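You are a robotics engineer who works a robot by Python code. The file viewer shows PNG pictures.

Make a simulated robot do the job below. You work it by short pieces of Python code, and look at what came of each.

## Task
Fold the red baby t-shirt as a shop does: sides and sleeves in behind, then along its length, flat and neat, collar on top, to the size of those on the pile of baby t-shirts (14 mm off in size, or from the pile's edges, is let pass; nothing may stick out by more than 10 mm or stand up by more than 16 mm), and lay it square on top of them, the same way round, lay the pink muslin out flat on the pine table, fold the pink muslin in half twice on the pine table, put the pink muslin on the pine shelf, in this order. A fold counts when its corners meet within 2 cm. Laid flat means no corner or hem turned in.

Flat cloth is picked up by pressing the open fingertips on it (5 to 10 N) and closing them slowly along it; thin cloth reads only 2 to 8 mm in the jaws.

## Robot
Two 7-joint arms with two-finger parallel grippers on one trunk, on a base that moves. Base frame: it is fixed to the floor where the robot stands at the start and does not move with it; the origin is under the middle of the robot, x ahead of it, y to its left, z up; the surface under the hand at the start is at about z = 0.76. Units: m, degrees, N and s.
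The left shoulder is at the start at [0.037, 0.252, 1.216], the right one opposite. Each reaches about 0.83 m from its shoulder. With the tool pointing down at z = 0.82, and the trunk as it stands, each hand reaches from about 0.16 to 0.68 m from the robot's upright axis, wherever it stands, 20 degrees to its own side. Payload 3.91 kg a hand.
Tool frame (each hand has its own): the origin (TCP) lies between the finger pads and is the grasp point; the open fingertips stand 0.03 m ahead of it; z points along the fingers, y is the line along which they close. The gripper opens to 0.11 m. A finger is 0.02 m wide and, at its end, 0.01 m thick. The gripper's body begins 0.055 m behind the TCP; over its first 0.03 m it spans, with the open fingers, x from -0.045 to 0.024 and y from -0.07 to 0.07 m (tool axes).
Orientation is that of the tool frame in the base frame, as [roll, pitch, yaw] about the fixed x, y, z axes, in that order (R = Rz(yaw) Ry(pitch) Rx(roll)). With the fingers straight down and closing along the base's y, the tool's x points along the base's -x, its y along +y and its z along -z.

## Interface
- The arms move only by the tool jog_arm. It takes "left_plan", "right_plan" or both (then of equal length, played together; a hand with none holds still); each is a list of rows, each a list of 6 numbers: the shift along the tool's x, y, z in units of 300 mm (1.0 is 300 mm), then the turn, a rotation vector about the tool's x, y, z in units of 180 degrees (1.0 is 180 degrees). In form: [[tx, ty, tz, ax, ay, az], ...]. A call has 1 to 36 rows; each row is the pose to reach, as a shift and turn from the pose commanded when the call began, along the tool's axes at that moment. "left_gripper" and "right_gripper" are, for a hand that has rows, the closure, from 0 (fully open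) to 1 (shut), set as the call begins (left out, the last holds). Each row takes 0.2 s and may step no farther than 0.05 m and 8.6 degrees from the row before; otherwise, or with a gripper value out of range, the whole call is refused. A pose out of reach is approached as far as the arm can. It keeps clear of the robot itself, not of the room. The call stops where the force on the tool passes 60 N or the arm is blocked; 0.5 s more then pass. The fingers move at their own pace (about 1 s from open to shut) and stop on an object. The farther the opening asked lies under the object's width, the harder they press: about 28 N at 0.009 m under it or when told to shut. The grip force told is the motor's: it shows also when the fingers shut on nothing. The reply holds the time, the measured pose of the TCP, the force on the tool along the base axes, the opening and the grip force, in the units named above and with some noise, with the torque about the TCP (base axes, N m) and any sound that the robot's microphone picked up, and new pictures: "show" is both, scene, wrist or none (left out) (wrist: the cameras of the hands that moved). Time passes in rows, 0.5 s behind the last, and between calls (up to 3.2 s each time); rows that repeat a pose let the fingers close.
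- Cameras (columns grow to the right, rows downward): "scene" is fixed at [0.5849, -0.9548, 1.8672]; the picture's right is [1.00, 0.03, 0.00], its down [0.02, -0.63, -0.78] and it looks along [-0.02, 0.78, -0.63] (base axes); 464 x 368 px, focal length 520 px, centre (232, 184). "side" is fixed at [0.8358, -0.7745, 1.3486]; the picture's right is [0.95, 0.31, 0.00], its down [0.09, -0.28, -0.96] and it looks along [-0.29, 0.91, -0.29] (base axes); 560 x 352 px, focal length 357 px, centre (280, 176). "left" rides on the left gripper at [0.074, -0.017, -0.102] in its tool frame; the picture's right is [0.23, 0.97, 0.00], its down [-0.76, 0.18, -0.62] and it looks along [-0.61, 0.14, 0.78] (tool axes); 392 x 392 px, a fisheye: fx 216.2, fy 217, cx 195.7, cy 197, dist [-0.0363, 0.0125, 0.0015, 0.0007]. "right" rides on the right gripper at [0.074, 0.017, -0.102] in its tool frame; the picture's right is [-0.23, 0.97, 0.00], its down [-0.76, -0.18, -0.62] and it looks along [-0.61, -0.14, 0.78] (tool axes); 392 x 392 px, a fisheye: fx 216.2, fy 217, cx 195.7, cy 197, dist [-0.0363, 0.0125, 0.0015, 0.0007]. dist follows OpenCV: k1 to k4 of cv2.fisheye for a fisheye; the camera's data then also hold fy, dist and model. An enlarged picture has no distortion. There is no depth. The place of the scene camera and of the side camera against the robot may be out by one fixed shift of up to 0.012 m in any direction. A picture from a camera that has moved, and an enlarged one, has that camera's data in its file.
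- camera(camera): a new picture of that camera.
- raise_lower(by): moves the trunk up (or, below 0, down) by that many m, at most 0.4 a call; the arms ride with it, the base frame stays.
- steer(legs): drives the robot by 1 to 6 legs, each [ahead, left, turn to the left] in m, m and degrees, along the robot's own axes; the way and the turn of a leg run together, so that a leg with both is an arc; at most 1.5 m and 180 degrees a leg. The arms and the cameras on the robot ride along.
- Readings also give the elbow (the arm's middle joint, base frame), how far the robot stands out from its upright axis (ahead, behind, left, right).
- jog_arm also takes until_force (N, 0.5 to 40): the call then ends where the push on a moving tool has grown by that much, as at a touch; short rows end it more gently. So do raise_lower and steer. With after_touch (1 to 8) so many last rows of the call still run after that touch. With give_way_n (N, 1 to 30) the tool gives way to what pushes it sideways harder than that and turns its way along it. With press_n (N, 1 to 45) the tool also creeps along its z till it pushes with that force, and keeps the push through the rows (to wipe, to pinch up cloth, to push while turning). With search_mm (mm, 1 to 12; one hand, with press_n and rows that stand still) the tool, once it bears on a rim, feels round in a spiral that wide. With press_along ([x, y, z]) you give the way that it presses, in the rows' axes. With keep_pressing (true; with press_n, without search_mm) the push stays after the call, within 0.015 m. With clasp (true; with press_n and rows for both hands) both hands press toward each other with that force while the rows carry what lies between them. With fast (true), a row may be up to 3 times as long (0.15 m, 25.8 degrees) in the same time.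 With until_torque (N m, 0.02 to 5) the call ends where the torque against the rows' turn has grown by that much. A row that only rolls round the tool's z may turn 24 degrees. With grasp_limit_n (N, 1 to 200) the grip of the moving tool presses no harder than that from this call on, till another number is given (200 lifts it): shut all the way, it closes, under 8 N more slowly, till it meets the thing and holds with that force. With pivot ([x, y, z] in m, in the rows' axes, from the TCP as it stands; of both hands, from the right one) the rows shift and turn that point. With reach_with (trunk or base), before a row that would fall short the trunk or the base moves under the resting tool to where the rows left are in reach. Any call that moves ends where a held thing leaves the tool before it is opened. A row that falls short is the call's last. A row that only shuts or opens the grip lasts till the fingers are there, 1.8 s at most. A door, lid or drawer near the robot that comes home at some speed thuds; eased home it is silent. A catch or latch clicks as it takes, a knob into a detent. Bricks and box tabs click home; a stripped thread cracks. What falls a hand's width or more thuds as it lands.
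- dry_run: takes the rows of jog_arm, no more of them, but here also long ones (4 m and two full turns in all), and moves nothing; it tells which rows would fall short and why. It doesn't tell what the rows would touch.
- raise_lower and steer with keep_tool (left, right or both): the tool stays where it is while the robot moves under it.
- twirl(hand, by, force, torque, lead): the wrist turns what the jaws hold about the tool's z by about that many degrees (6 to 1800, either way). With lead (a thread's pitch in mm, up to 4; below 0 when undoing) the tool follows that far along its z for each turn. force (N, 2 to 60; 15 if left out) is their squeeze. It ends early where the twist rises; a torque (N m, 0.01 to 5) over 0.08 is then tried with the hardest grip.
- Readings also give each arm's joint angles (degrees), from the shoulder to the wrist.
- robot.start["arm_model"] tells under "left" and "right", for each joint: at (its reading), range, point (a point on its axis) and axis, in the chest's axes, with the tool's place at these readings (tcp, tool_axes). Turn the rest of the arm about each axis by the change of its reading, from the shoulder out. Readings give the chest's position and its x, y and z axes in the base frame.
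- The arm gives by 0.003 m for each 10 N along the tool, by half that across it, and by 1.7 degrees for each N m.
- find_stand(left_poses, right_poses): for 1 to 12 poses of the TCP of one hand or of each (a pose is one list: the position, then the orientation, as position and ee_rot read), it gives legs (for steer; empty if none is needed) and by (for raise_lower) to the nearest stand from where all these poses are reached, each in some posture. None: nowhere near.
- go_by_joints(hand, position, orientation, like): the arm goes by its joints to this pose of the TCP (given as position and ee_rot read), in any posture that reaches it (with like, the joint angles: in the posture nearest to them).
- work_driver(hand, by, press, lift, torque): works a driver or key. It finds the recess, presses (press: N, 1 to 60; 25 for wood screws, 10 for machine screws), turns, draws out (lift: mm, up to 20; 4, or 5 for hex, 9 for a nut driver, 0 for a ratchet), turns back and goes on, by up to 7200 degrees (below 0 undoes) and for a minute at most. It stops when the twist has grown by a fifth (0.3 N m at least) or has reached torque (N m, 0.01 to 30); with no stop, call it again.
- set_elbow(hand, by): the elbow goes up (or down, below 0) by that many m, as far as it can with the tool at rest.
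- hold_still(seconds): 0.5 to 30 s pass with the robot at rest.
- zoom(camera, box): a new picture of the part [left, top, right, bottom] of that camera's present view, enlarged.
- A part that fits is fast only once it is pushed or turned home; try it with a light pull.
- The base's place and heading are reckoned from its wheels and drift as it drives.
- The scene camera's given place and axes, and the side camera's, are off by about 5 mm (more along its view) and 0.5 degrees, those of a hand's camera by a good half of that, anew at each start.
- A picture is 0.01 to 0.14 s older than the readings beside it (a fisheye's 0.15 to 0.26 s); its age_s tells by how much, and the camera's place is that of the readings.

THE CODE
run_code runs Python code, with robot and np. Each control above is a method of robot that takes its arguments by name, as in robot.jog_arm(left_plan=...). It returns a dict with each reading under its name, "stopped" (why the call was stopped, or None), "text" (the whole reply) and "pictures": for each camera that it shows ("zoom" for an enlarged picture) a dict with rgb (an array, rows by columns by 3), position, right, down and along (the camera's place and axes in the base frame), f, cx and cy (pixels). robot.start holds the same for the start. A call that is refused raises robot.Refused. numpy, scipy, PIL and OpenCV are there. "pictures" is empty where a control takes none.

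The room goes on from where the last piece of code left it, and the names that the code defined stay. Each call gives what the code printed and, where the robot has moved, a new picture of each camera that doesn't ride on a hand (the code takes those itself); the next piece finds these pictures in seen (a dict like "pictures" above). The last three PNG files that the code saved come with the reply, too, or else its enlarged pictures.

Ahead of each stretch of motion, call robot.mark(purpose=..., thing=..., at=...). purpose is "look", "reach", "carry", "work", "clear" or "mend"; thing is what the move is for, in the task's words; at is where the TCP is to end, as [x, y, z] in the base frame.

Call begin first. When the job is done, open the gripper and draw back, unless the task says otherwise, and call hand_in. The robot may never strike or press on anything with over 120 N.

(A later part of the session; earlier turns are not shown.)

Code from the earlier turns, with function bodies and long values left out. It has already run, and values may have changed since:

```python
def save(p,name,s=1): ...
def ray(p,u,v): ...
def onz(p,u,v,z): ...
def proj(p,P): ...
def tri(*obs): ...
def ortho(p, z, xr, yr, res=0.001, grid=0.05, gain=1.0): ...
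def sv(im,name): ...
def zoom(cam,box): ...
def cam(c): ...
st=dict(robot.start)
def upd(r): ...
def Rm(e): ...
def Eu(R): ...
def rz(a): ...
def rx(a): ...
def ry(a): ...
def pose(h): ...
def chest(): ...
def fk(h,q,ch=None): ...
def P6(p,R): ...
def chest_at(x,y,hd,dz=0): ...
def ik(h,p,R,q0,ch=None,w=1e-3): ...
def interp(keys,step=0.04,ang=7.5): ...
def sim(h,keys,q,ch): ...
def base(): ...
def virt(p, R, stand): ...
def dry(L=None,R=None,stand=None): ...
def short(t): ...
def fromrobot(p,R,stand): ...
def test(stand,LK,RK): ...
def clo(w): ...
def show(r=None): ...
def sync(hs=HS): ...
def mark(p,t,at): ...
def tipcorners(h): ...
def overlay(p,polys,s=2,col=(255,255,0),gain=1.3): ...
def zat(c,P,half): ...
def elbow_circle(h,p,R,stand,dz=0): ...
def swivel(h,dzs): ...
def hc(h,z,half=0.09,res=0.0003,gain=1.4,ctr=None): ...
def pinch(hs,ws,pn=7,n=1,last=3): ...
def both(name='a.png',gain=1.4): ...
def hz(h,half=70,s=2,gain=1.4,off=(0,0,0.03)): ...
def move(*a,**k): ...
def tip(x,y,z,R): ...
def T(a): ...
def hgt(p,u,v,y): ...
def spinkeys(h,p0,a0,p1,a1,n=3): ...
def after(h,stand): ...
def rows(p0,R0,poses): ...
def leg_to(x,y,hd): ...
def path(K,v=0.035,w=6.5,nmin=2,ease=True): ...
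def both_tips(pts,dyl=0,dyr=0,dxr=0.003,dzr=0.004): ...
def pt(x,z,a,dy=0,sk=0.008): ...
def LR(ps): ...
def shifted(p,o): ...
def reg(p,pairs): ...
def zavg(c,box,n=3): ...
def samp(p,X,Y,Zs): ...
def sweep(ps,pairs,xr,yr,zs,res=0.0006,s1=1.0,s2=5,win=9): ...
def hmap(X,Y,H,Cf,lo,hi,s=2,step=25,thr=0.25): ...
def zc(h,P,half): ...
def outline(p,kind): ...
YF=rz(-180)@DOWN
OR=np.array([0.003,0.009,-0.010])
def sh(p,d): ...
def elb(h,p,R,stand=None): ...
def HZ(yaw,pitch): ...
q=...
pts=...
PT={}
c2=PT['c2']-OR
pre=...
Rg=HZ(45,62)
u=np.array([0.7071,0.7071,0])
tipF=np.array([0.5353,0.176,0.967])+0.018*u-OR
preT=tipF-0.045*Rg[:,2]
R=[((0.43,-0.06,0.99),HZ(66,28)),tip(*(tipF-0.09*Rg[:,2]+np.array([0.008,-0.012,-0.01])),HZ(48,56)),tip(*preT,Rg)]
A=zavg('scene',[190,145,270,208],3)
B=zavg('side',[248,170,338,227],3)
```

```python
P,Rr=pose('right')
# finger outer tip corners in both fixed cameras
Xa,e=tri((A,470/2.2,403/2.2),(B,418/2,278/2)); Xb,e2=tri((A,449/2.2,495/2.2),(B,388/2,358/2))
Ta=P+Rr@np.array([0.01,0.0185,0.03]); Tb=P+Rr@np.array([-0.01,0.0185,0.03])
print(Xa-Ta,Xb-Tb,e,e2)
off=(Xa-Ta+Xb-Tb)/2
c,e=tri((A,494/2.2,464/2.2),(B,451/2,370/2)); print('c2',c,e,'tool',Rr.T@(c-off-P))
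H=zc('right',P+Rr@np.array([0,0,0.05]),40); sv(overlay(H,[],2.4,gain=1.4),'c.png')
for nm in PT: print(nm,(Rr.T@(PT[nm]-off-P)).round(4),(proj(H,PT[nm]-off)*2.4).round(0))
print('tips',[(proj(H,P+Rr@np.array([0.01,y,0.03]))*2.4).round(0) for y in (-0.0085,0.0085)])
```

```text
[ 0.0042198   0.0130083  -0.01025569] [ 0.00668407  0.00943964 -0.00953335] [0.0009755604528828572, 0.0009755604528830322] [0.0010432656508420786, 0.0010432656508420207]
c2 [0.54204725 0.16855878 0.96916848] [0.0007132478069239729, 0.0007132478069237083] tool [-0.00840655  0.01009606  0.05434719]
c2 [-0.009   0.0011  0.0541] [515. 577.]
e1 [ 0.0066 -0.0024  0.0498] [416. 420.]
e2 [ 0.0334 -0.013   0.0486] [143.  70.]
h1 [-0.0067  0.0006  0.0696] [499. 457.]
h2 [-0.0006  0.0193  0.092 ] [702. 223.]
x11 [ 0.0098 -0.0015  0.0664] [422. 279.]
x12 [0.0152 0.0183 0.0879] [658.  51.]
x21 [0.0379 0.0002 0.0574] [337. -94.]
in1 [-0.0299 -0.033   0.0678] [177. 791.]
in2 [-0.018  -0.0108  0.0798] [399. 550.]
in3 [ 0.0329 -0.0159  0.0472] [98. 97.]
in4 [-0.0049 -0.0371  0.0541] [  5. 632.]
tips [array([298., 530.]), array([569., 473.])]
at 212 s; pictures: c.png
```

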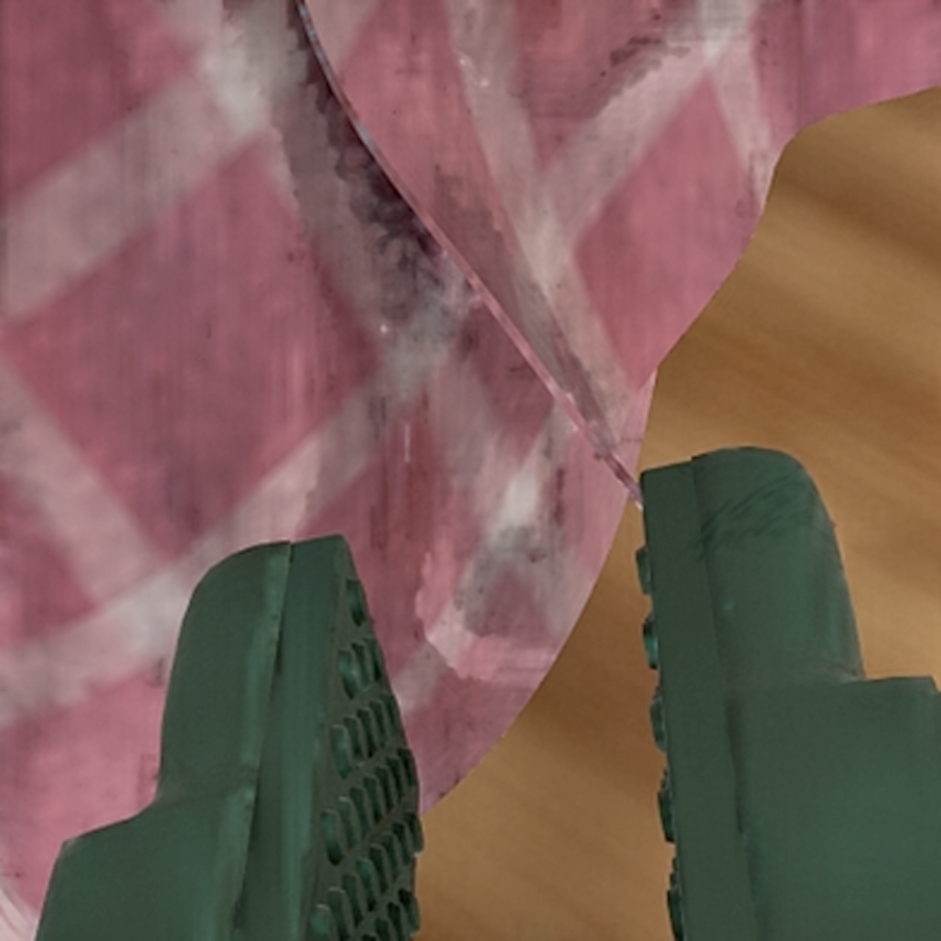

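```python
ims=[]
for i in range(3):
    ims.append(overlay(zoom('scene',[218,166,248,190]),[],1.2,gain=1.4))
sv(np.hstack(ims),'c.png')
A=zavg('scene',[212,160,262,200],2); B=zavg('side',[268,183,328,221],2)
sv(overlay(A,[],2.4,gain=1.4),'a.png'); sv(overlay(B,[],2.2,gain=1.4),'b.png')
```

```text
at 212 s; pictures: c.png, a.png, b.png
```

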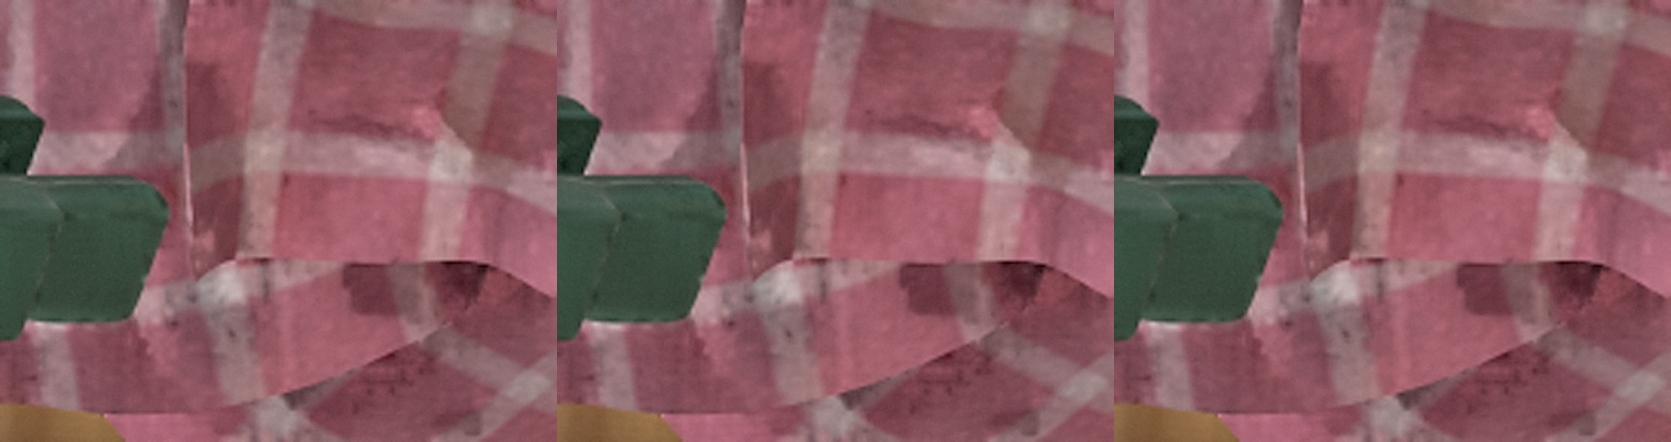

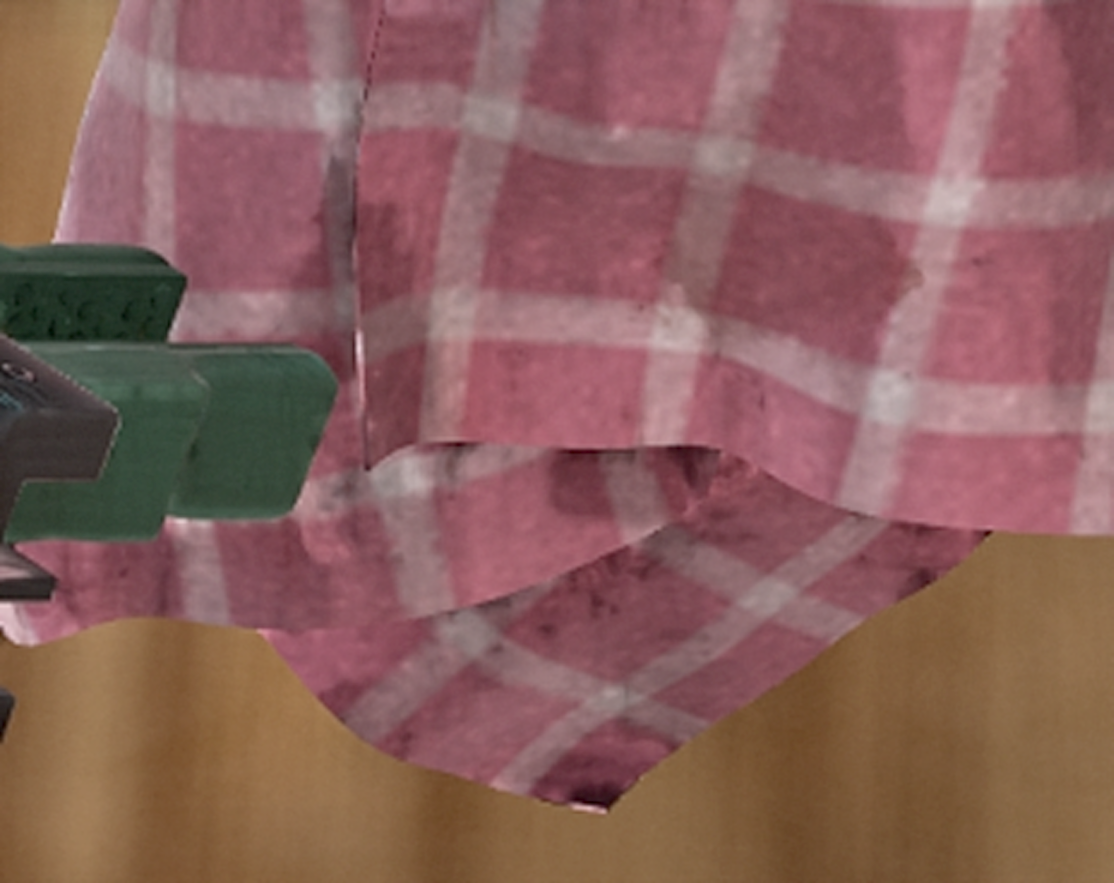

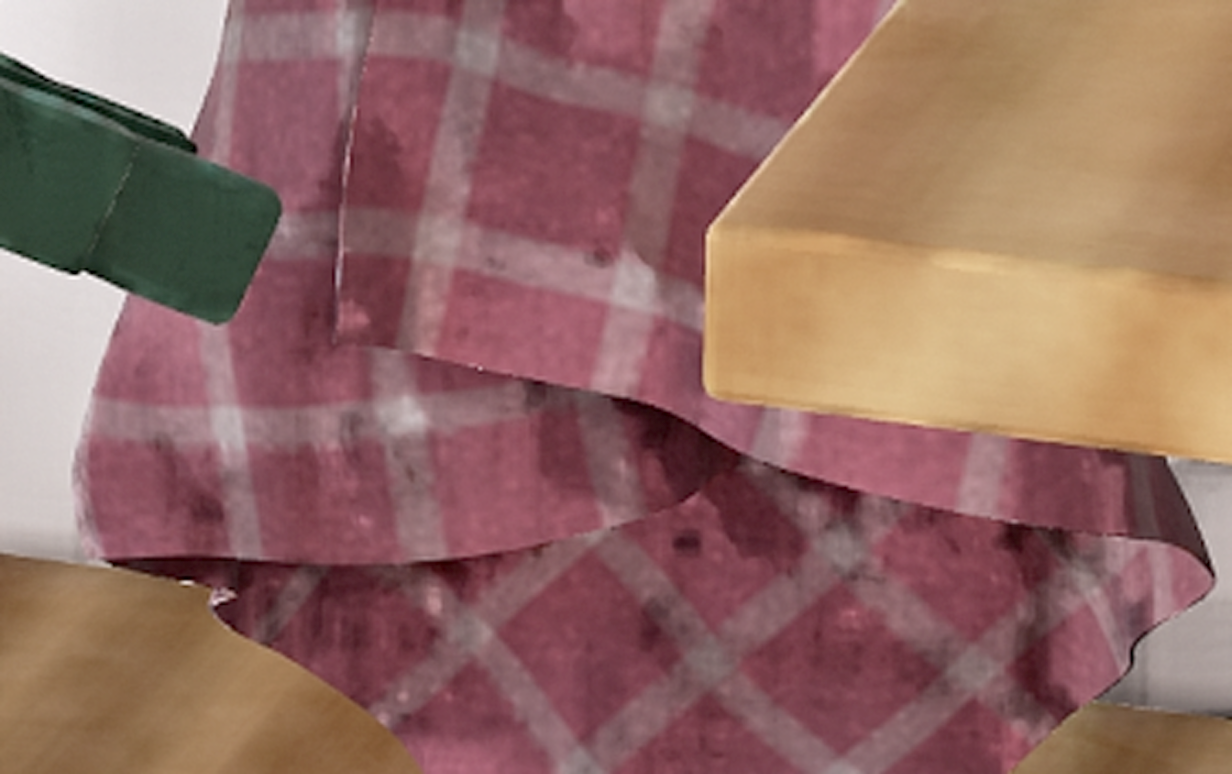

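```python
ims=[]
for i in range(4):
    robot.hold_still(seconds=0.5)
    z=zoom('scene',[218,166,248,190]); ims.append(overlay(z,[],1.0,gain=1.4))
sv(np.hstack(ims),'c.png')
A=zavg('scene',[212,160,262,200],1); B=zavg('side',[268,183,328,221],1)
sv(overlay(A,[],2.4,gain=1.4),'a.png'); sv(overlay(B,[],2.2,gain=1.4),'b.png')
```

```text
at 215 s; pictures: scene, side, c.png, a.png, b.png
```

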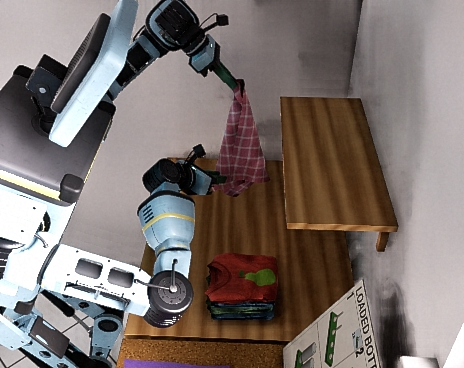

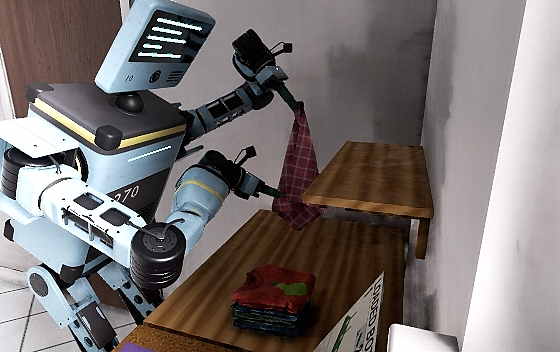

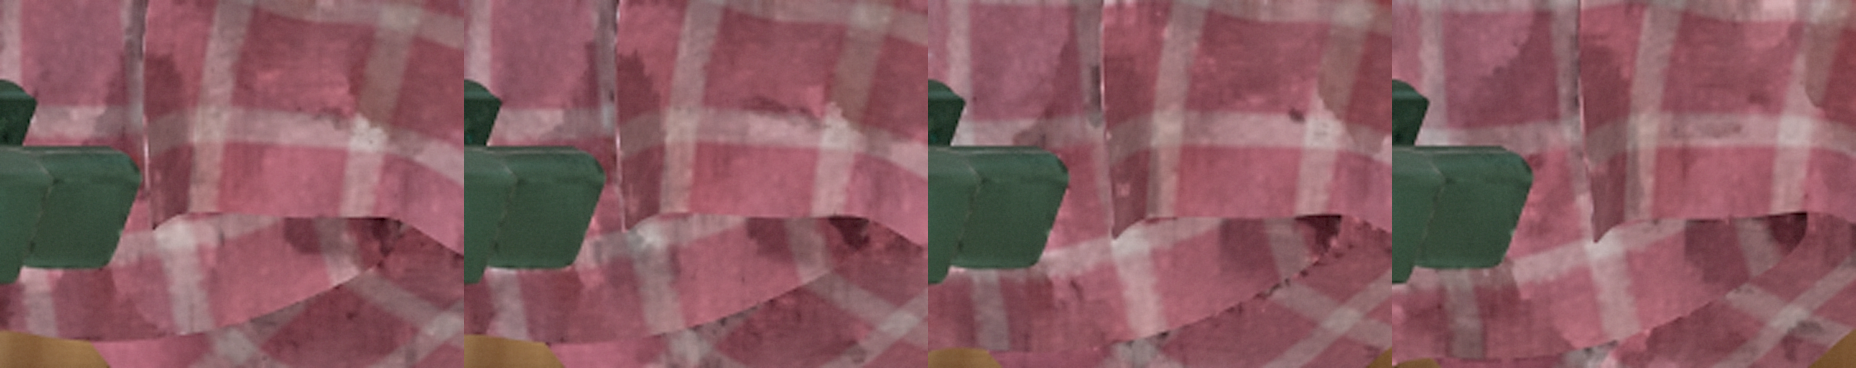

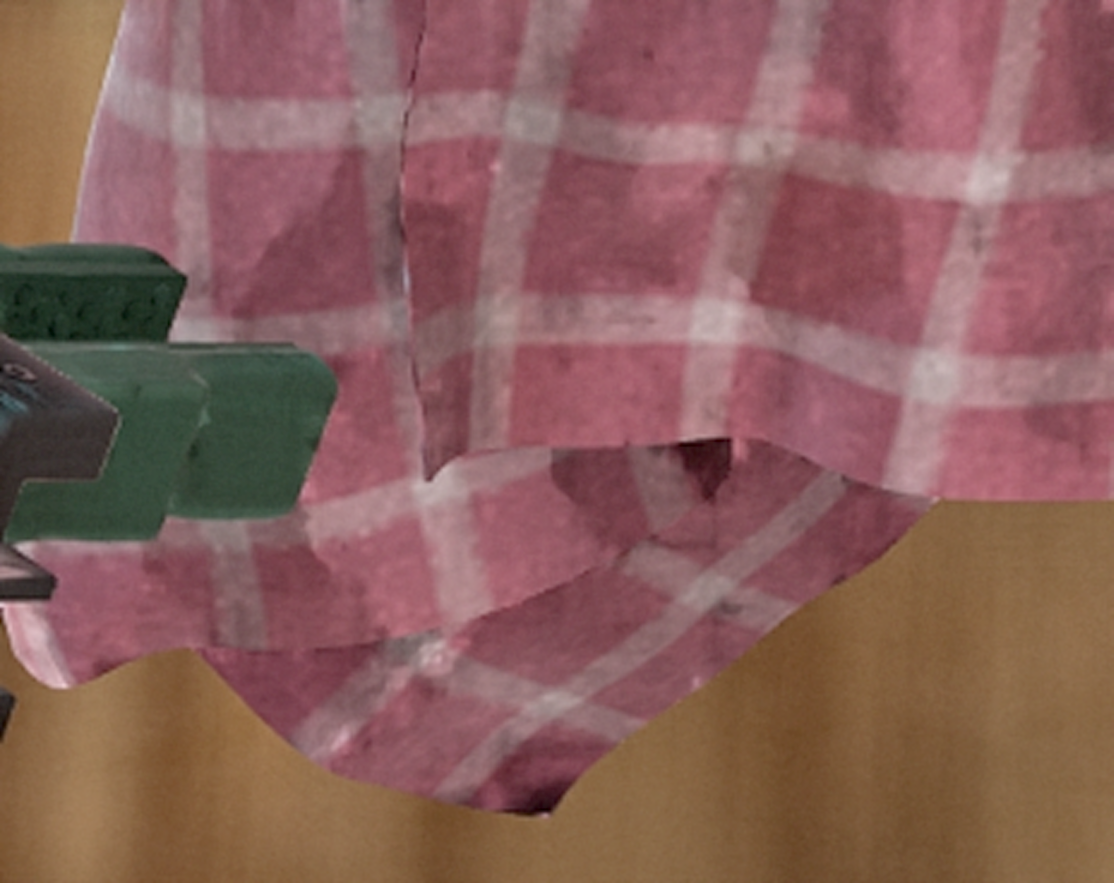

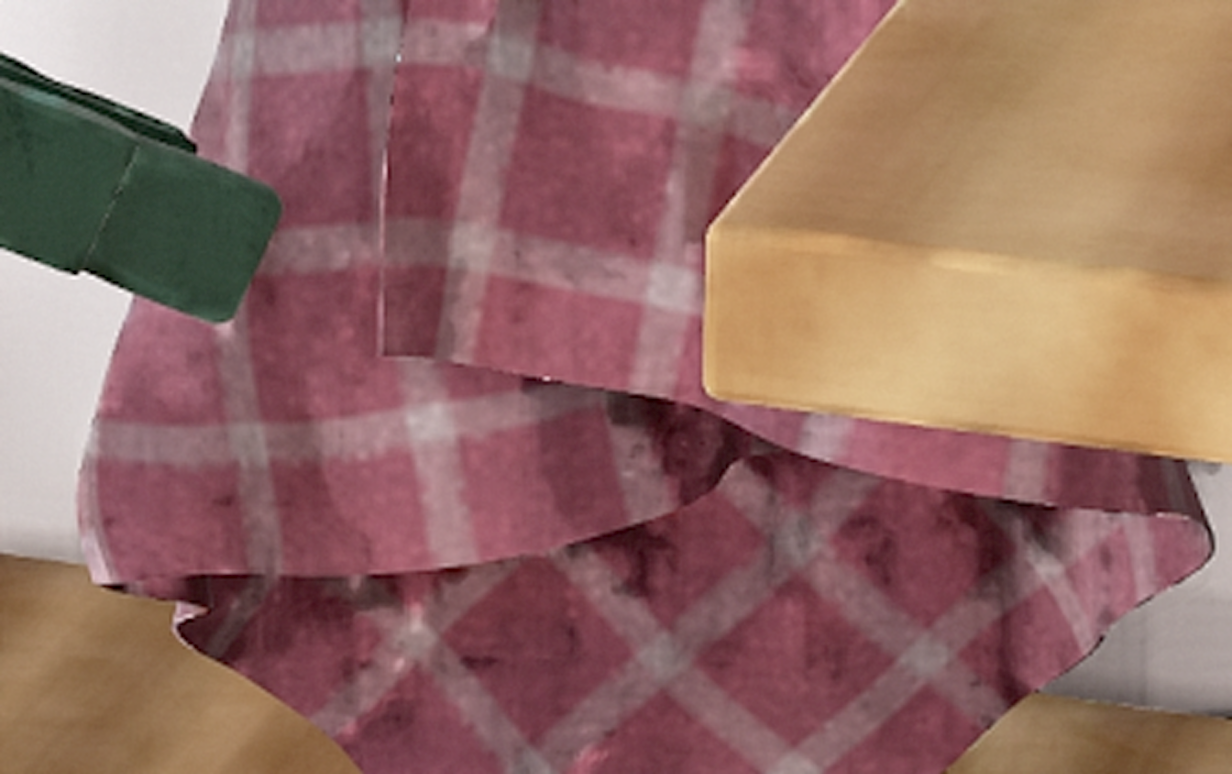

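```python
ims=[]
for i in range(6):
    robot.hold_still(seconds=1.0)
    z=zoom('scene',[212,160,262,200]); ims.append(overlay(z,[],1.0,gain=1.4))
sv(np.vstack([np.hstack(ims[:3]),np.hstack(ims[3:])]),'c.png')
A=zavg('scene',[212,160,262,200],1); B=zavg('side',[268,183,328,221],1)
sv(overlay(A,[],2.4,gain=1.4),'a.png'); sv(overlay(B,[],2.2,gain=1.4),'b.png')
```

```text
at 221 s; pictures: scene, side, c.png, a.png, b.png
```

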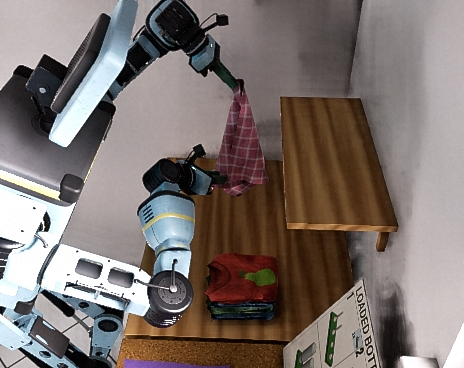

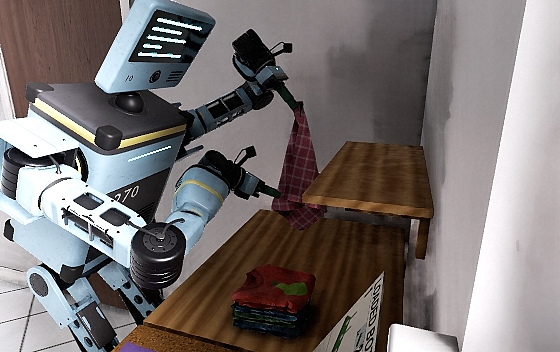

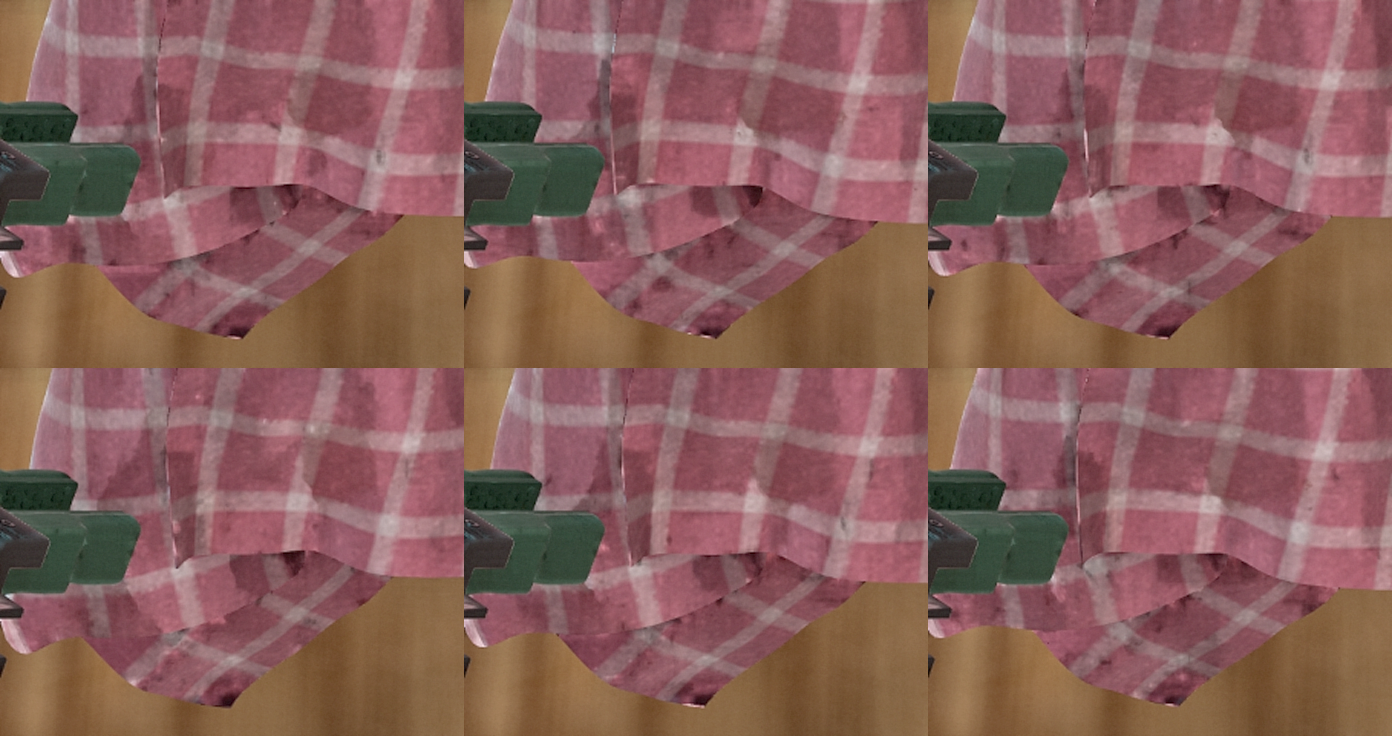

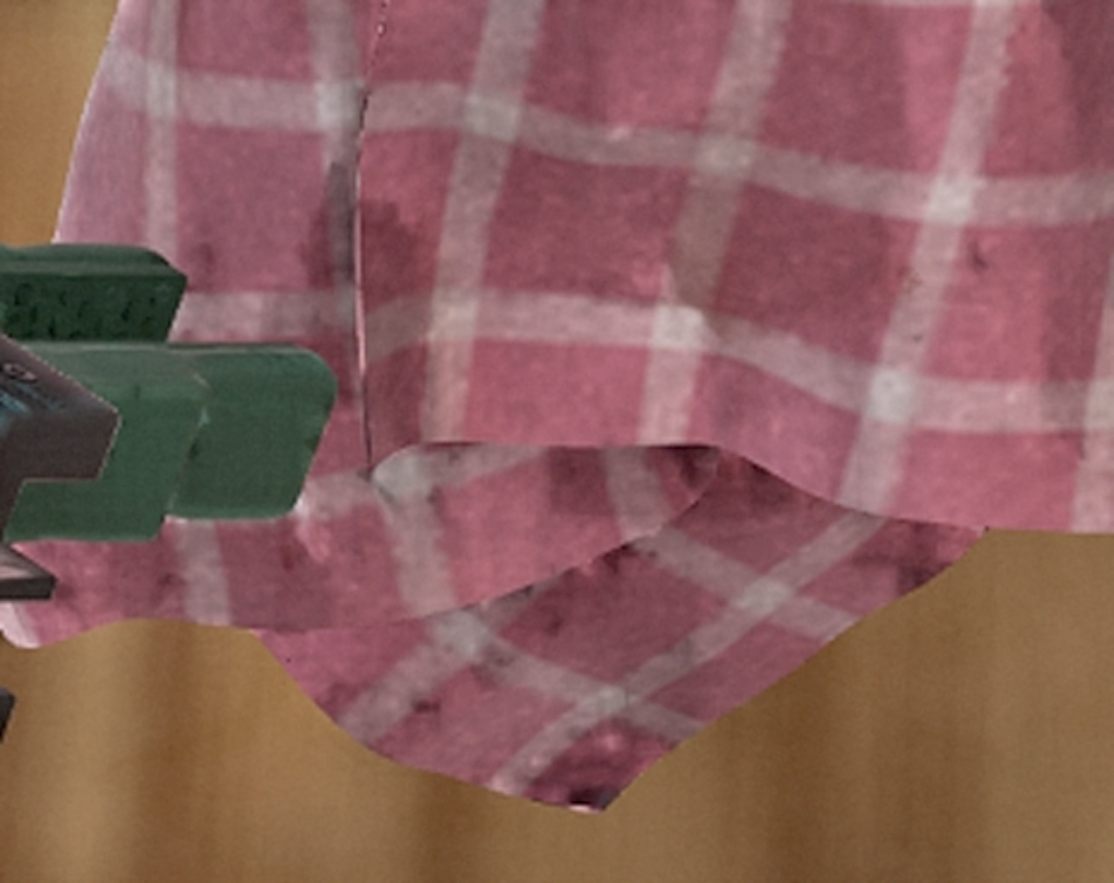

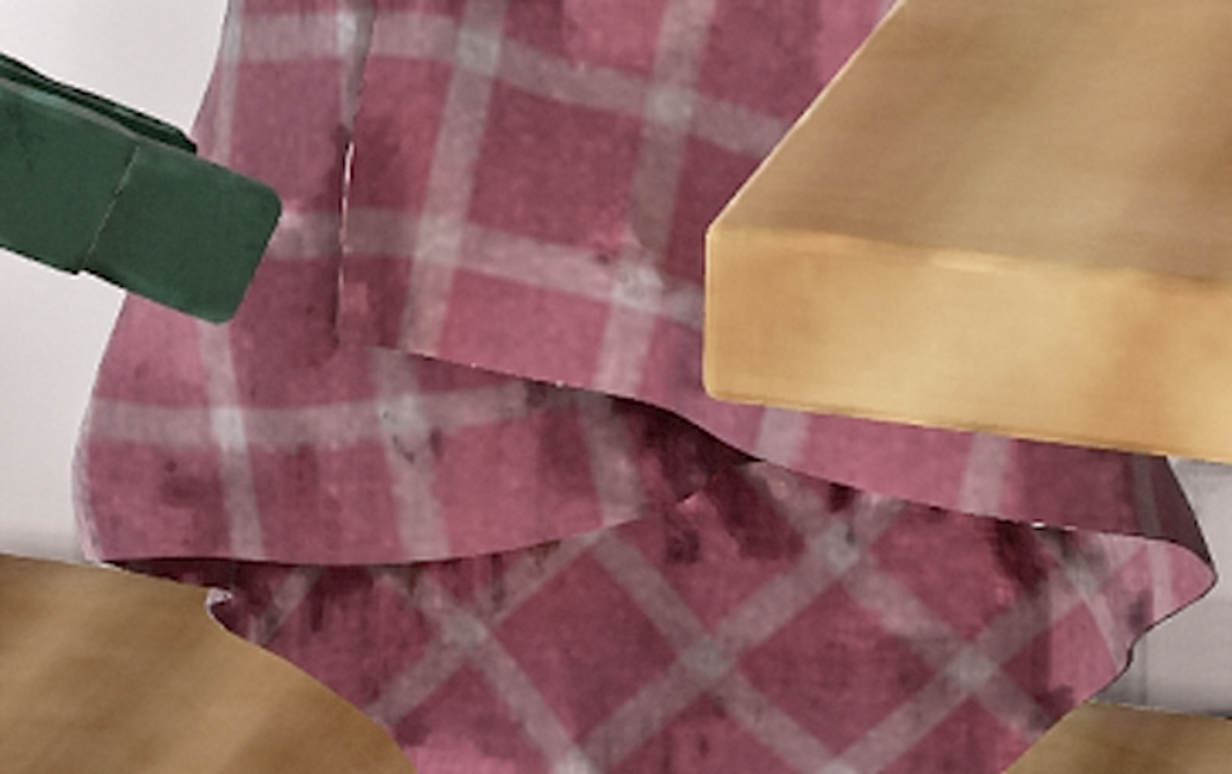

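```python
Rg=HZ(57,66); u=rz(57)@np.array([1,0,0.])
off=np.array([0.0055,0.011,-0.010])
cm=np.array([0.546,0.167,0.9665])-off
t1=cm-0.012*u+np.array([0,0,0.002]); t2=cm+0.016*u; t3=cm+0.020*u
mark('reach','pink muslin (second corner)',tip(*t3,Rg)[0])
r=move(R=[tip(*t1,Rg),tip(*t2,Rg)],v=0.010,w=4,gr=0.021,quiet=True)
if r:
    i1=overlay(zc('right',t2,40),[],2,gain=1.4)
    r=move(R=[tip(*t3,Rg)],gr=0.0,nmin=3,ease=False,check=False)
    sv(np.hstack([i1,overlay(zc('right',t2,40),[],2,gain=1.4)]),'c.png')
    A=zavg('scene',[200,150,270,205],1); B=zavg('side',[258,175,338,225],1)
    sv(overlay(A,[],2,gain=1.4),'a.png'); sv(overlay(B,[],2,gain=1.4),'b.png')
```

```text
left [0.5348, 0.212, 1.262] [179.9, -40.1, 0.1] F [-0.6, 0.4, -0.7] w 0.0021 g 27.6 elb [0.336, 0.4709, 1.258] q [144.2, 48.6, -71.0, 114.4, -94.1, 102.6, 64.9]
right [0.5365, 0.1492, 0.9881] [-180.0, -65.9, 57.2] F [0.1, 0.4, 0.6] w 0.0014 g 27.7 elb [0.417, -0.2991, 1.0091] q [93.0, 10.8, -78.7, 107.2, -152.5, 49.1, 45.3]
t 224.4 base [0.0511, -0.0039, -1.2] chest [0.0987, -0.0071, 1.1467] out [0.51, 0.29, 0.56, 0.35] stopped None
right joints allow a turn about the tool's z of: [130.0, -260.0]
stops so far: 1
at 225 s; pictures: scene, side, c.png, a.png, b.png
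```

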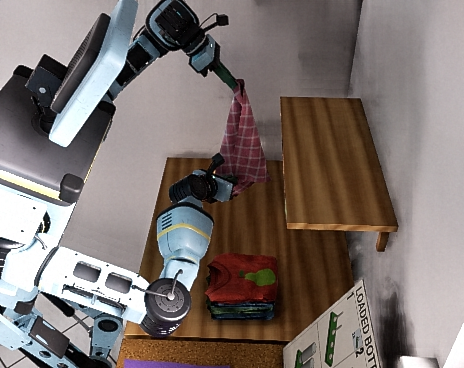

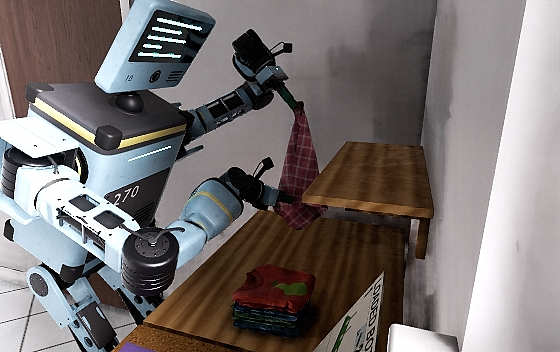

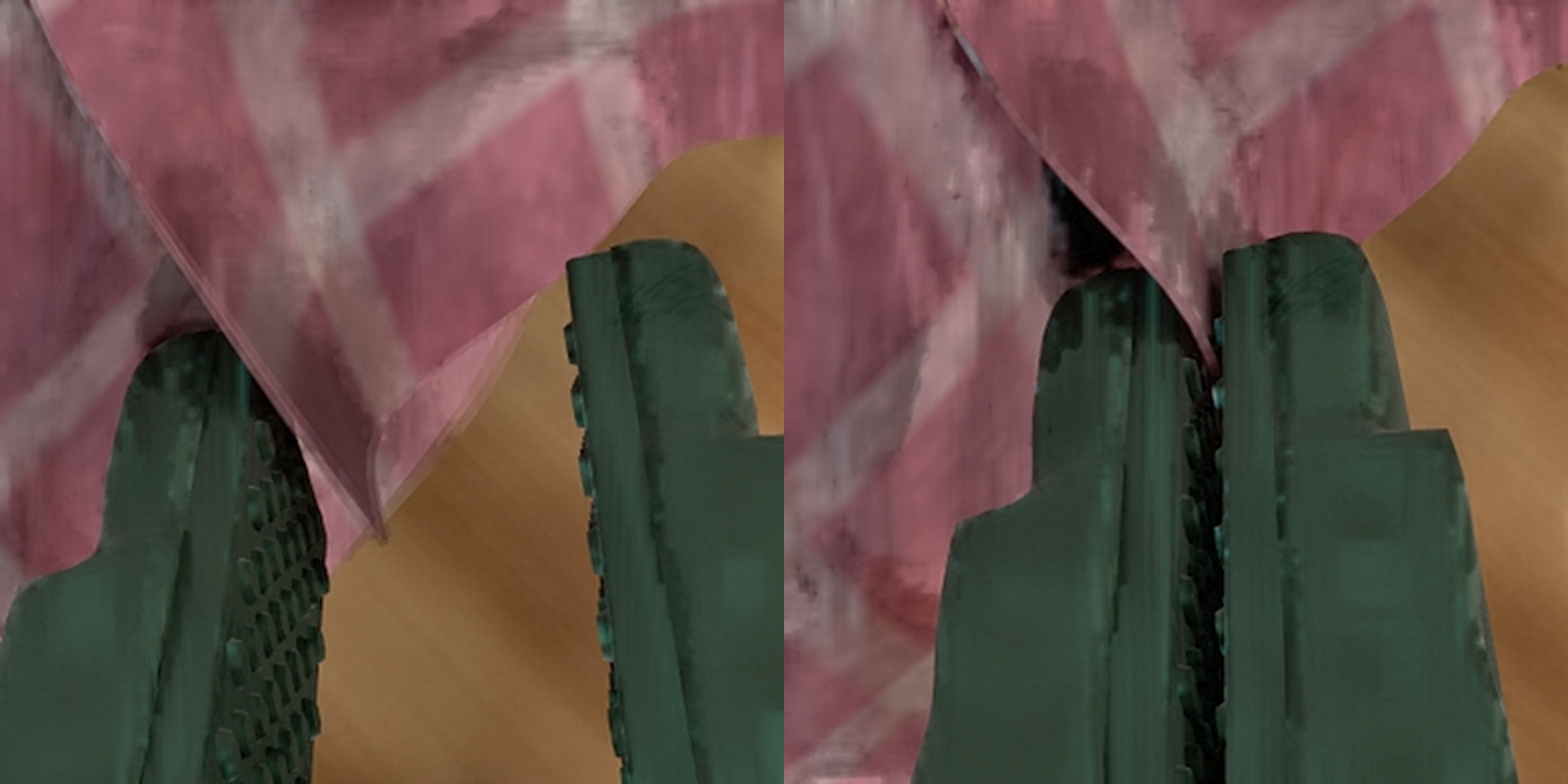

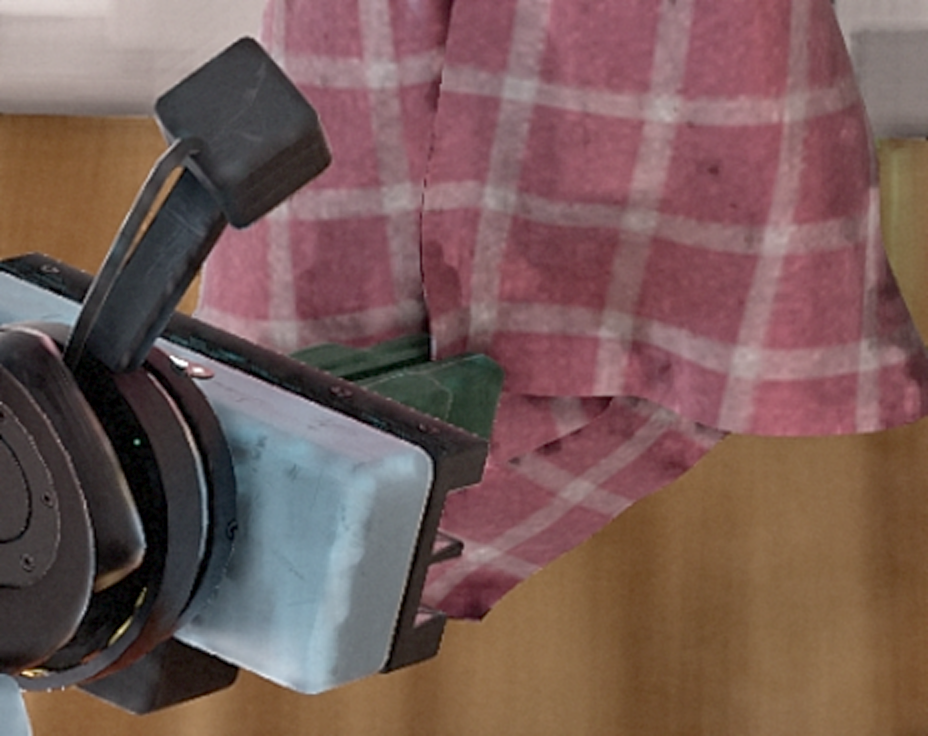

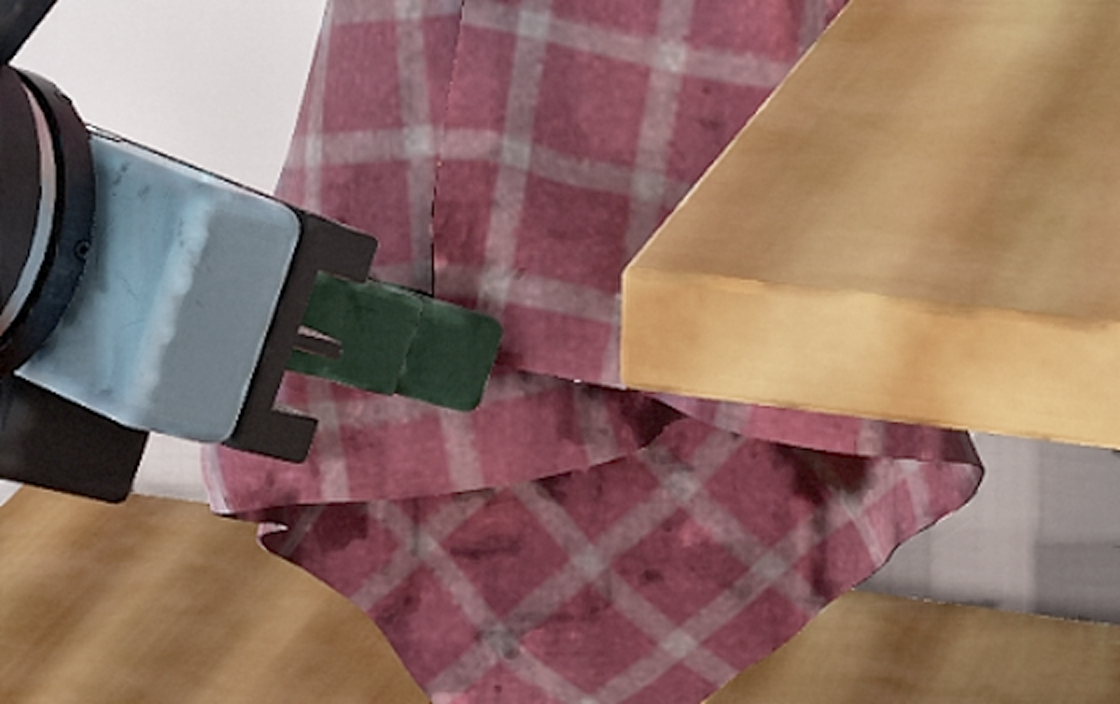

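```python
def tp(h): 
    p,R=pose(h); return p+0.03*R[:,2]
print(tp('left'),tp('right'),np.linalg.norm(tp('left')-tp('right')))
def campos(p,R,h): return p+R@np.array([0.085,-0.017 if h=='left' else 0.017,-0.108])
def report(L,R,stand=None):
    for (pl_,Rl),(pr_,Rr) in zip(L,R):
        print('tips %.3f cams %.3f wrists %.3f'%(np.linalg.norm(pl_+0.03*Rl[:,2]-pr_-0.03*Rr[:,2]),np.linalg.norm(campos(pl_,Rl,'left')-campos(pr_,Rr,'right')),np.linalg.norm(pl_-0.19*Rl[:,2]-pr_+0.19*Rr[:,2])),'L',elb('left',pl_,Rl,stand),'R',elb('right',pr_,Rr,stand)[0],'camL',campos(pl_,Rl,'left').round(2),'camR',campos(pr_,Rr,'right').round(2),'wR',(pr_-0.19*Rr[:,2]).round(2))
    print(short(dry(L=L,R=R,stand=stand)))
LI=[tip(0.53,0.225,1.225,HZ(-8,34)),tip(0.48,0.25,1.19,HZ(-18,25)),tip(0.44,0.255,1.16,HZ(-28,15))]
RI=[tip(0.55,0.115,1.01,HZ(68,55)),tip(0.565,0.08,1.085,HZ(92,35)),tip(0.585,0.075,1.15,HZ(120,15))]
report(LI,RI)
Q=(0.055,-0.015,41)
def SW(y,z,lean,xl=0.337,xr=0.603,pl=0,pr=8):
    return tip(xl,y-0.006,z,rx(lean)@HZ(0,pl)),tip(xr,y,z+0.003,rx(lean)@HZ(180,-pr))
seq=[(LI[-1],RI[-1]),SW(0.07,1.10,0,pl=5),SW(0.15,0.99,10),SW(0.27,0.87,22),SW(0.365,0.772,30)]
report([s[0] for s in seq],[s[1] for s in seq],Q)
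```

```text
[0.55412374 0.21198137 1.23905239] [0.55133469 0.17221894 0.97585009] 0.2662034631551211
tips 0.242 cams 0.300 wrists 0.407 L (0.393, 0.497) R 0.425 camL [0.53 0.24 1.39] camR [0.54 0.05 1.16] wR [ 0.48 -0.05  1.14]
tips 0.217 cams 0.230 wrists 0.391 L (0.371, 0.525) R 0.521 camL [0.5  0.26 1.35] camR [0.58 0.07 1.25] wR [ 0.57 -0.05  1.27]
tips 0.231 cams 0.153 wrists 0.340 L (0.358, 0.53) R 0.62 camL [0.49 0.25 1.32] camR [0.58 0.12 1.31] wR [0.61 0.03 1.36]
every row is in reach
tips 0.231 cams 0.153 wrists 0.340 L (0.511, 0.444) R 0.451 camL [0.49 0.25 1.32] camR [0.58 0.12 1.31] wR [0.61 0.03 1.36]
tips 0.266 cams 0.092 wrists 0.255 L (0.446, 0.352) R 0.423 camL [0.41 0.08 1.24] camR [0.5  0.09 1.23] wR [0.57 0.07 1.32]
tips 0.266 cams 0.079 wrists 0.235 L (0.417, 0.391) R 0.414 camL [0.42 0.14 1.13] camR [0.5  0.15 1.12] wR [0.57 0.11 1.21]
tips 0.266 cams 0.079 wrists 0.235 L (0.403, 0.446) R 0.468 camL [0.42 0.23 1.  ] camR [0.5  0.24 1.  ] wR [0.57 0.19 1.07]
tips 0.266 cams 0.079 wrists 0.235 L (0.435, 0.47) R 0.545 camL [0.42 0.3  0.9 ] camR [0.5  0.32 0.89] wR [0.57 0.26 0.96]
left: row 2 (row 2: the arm would meet the robot's body; short by 0.006 m and 1.0 degrees; the last pose is in reach with the trunk moved by 0.05 m)
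at 225 s; pictures: scene, side
```

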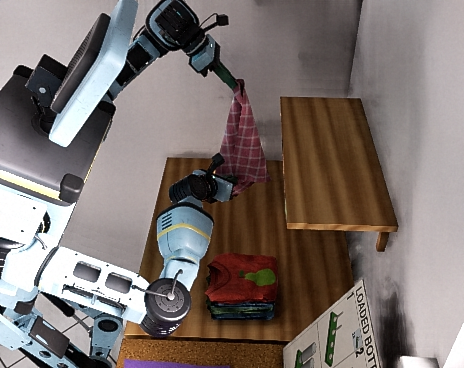

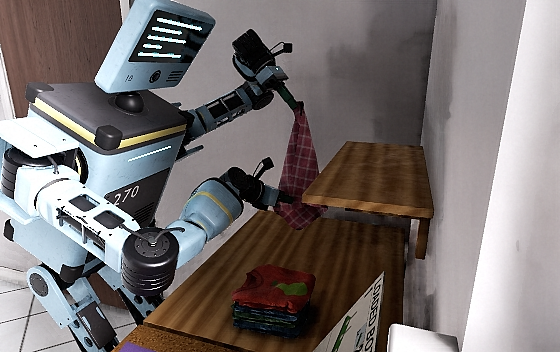

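```python
LI=[tip(0.542,0.212,1.228,HZ(-3,33)),tip(0.51,0.21,1.21,HZ(-8,22))]
RI=[tip(0.555,0.115,1.01,HZ(70,55)),tip(0.585,0.055,1.10,HZ(98,32))]
report(LI,RI)
for Q in ((0.055,-0.015,41),(0.045,-0.025,41),(0.045,-0.025,44)):
  print(Q)
  kw=dict(xl=0.348,xr=0.614)
  seq=[(LI[-1],RI[-1]),(tip(0.42,0.15,1.15,HZ(-8,12)),tip(0.61,0.06,1.13,HZ(145,8))),SW(0.075,1.095,0,pl=3,**kw),SW(0.15,0.99,10,**kw),SW(0.27,0.87,22,**kw),SW(0.365,0.772,30,**kw)]
  report([s[0] for s in seq],[s[1] for s in seq],Q)
```

```text
tips 0.239 cams 0.293 wrists 0.395 L (0.408, 0.478) R 0.434 camL [0.54 0.23 1.39] camR [0.55 0.05 1.16] wR [ 0.49 -0.05  1.14]
tips 0.204 cams 0.208 wrists 0.354 L (0.413, 0.477) R 0.549 camL [0.54 0.22 1.37] camR [0.6  0.06 1.26] wR [ 0.6  -0.06  1.29]
every row is in reach
(0.055, -0.015, 41)
tips 0.204 cams 0.208 wrists 0.354 L (0.561, 0.376) R 0.376 camL [0.54 0.22 1.37] camR [0.6  0.06 1.26] wR [ 0.6  -0.06  1.29]
tips 0.211 cams 0.105 wrists 0.285 L (0.494, 0.389) R 0.468 camL [0.48 0.16 1.3 ] camR [0.57 0.11 1.28] wR [0.64 0.04 1.35]
tips 0.266 cams 0.086 wrists 0.247 L (0.458, 0.35) R 0.431 camL [0.43 0.09 1.24] camR [0.51 0.09 1.22] wR [0.58 0.08 1.32]
tips 0.266 cams 0.079 wrists 0.235 L (0.428, 0.388) R 0.422 camL [0.43 0.14 1.13] camR [0.51 0.15 1.12] wR [0.58 0.11 1.21]
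tips 0.266 cams 0.079 wrists 0.235 L (0.414, 0.442) R 0.475 camL [0.43 0.23 1.  ] camR [0.51 0.24 1.  ] wR [0.58 0.19 1.07]
tips 0.266 cams 0.079 wrists 0.235 L (0.445, 0.465) R 0.551 camL [0.43 0.3  0.9 ] camR [0.51 0.32 0.89] wR [0.58 0.26 0.96]
every row is in reach
(0.045, -0.025, 41)
tips 0.204 cams 0.208 wrists 0.354 L (0.57, 0.363) R 0.388 camL [0.54 0.22 1.37] camR [0.6  0.06 1.26] wR [ 0.6  -0.06  1.29]
tips 0.211 cams 0.105 wrists 0.285 L (0.502, 0.38) R 0.48 camL [0.48 0.16 1.3 ] camR [0.57 0.11 1.28] wR [0.64 0.04 1.35]
tips 0.266 cams 0.086 wrists 0.247 L (0.464, 0.345) R 0.444 camL [0.43 0.09 1.24] camR [0.51 0.09 1.22] wR [0.58 0.08 1.32]
tips 0.266 cams 0.079 wrists 0.235 L (0.435, 0.382) R 0.436 camL [0.43 0.14 1.13] camR [0.51 0.15 1.12] wR [0.58 0.11 1.21]
tips 0.266 cams 0.079 wrists 0.235 L (0.423, 0.434) R 0.489 camL [0.43 0.23 1.  ] camR [0.51 0.24 1.  ] wR [0.58 0.19 1.07]
tips 0.266 cams 0.079 wrists 0.235 L (0.455, 0.455) R 0.565 camL [0.43 0.3  0.9 ] camR [0.51 0.32 0.89] wR [0.58 0.26 0.96]
every row is in reach
(0.045, -0.025, 44)
tips 0.204 cams 0.208 wrists 0.354 L (0.58, 0.35) R 0.378 camL [0.54 0.22 1.37] camR [0.6  0.06 1.26] wR [ 0.6  -0.06  1.29]
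tips 0.211 cams 0.105 wrists 0.285 L (0.512, 0.371) R 0.469 camL [0.48 0.16 1.3 ] camR [0.57 0.11 1.28] wR [0.64 0.04 1.35]
tips 0.266 cams 0.086 wrists 0.247 L (0.472, 0.339) R 0.432 camL [0.43 0.09 1.24] camR [0.51 0.09 1.22] wR [0.58 0.08 1.32]
tips 0.266 cams 0.079 wrists 0.235 L (0.445, 0.376) R 0.423 camL [0.43 0.14 1.13] camR [0.51 0.15 1.12] wR [0.58 0.11 1.21]
tips 0.266 cams 0.079 wrists 0.235 L (0.435, 0.426) R 0.475 camL [0.43 0.23 1.  ] camR [0.51 0.24 1.  ] wR [0.58 0.19 1.07]
tips 0.266 cams 0.079 wrists 0.235 L (0.466, 0.446) R 0.552 camL [0.43 0.3  0.9 ] camR [0.51 0.32 0.89] wR [0.58 0.26 0.96]
every row is in reach
at 225 s; pictures: scene, side
```

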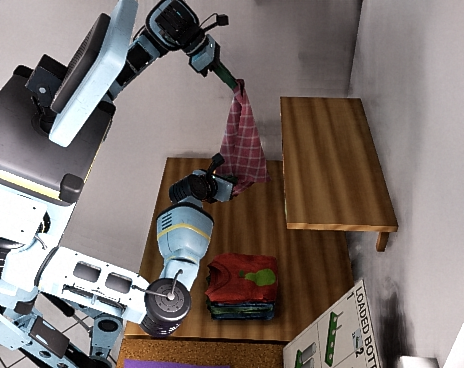

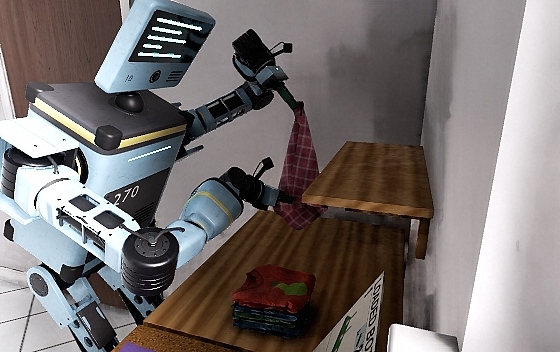

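```python
mark('work','pink muslin (spread it between the hands)',RI[-1][0])
r=move(L=LI,R=RI,v=0.025)
A=zoom('scene',[150,70,350,229]); B=zoom('side',[160,85,440,261])
sv(overlay(A,[],2),'a.png'); sv(overlay(B,[],2),'b.png')
```

```text
left [0.4994, 0.2114, 1.2385] [179.8, -21.8, -7.7] F [-0.3, 0.6, -0.4] w 0.0021 g 28.0 elb [0.333, 0.4718, 1.262] q [145.7, 48.8, -73.6, 110.5, -76.0, 106.3, 58.7]
right [0.5866, 0.0386, 1.1259] [179.8, -32.2, 98.1] F [0.0, -0.4, 0.2] w 0.0014 g 27.9 elb [0.4382, -0.3058, 1.1921] q [124.8, 11.9, -75.5, 73.8, -68.4, 81.0, -34.4]
t 227.8 base [0.0511, -0.0039, -1.2] chest [0.0987, -0.007, 1.1467] out [0.6, 0.29, 0.56, 0.37] stopped None
left joints allow a turn about the tool's z of: [230.0, -110.0]
right joints allow a turn about the tool's z of: [250.0, -140.0]
stops so far: 1
at 228 s; pictures: scene, side, a.png, b.png
```

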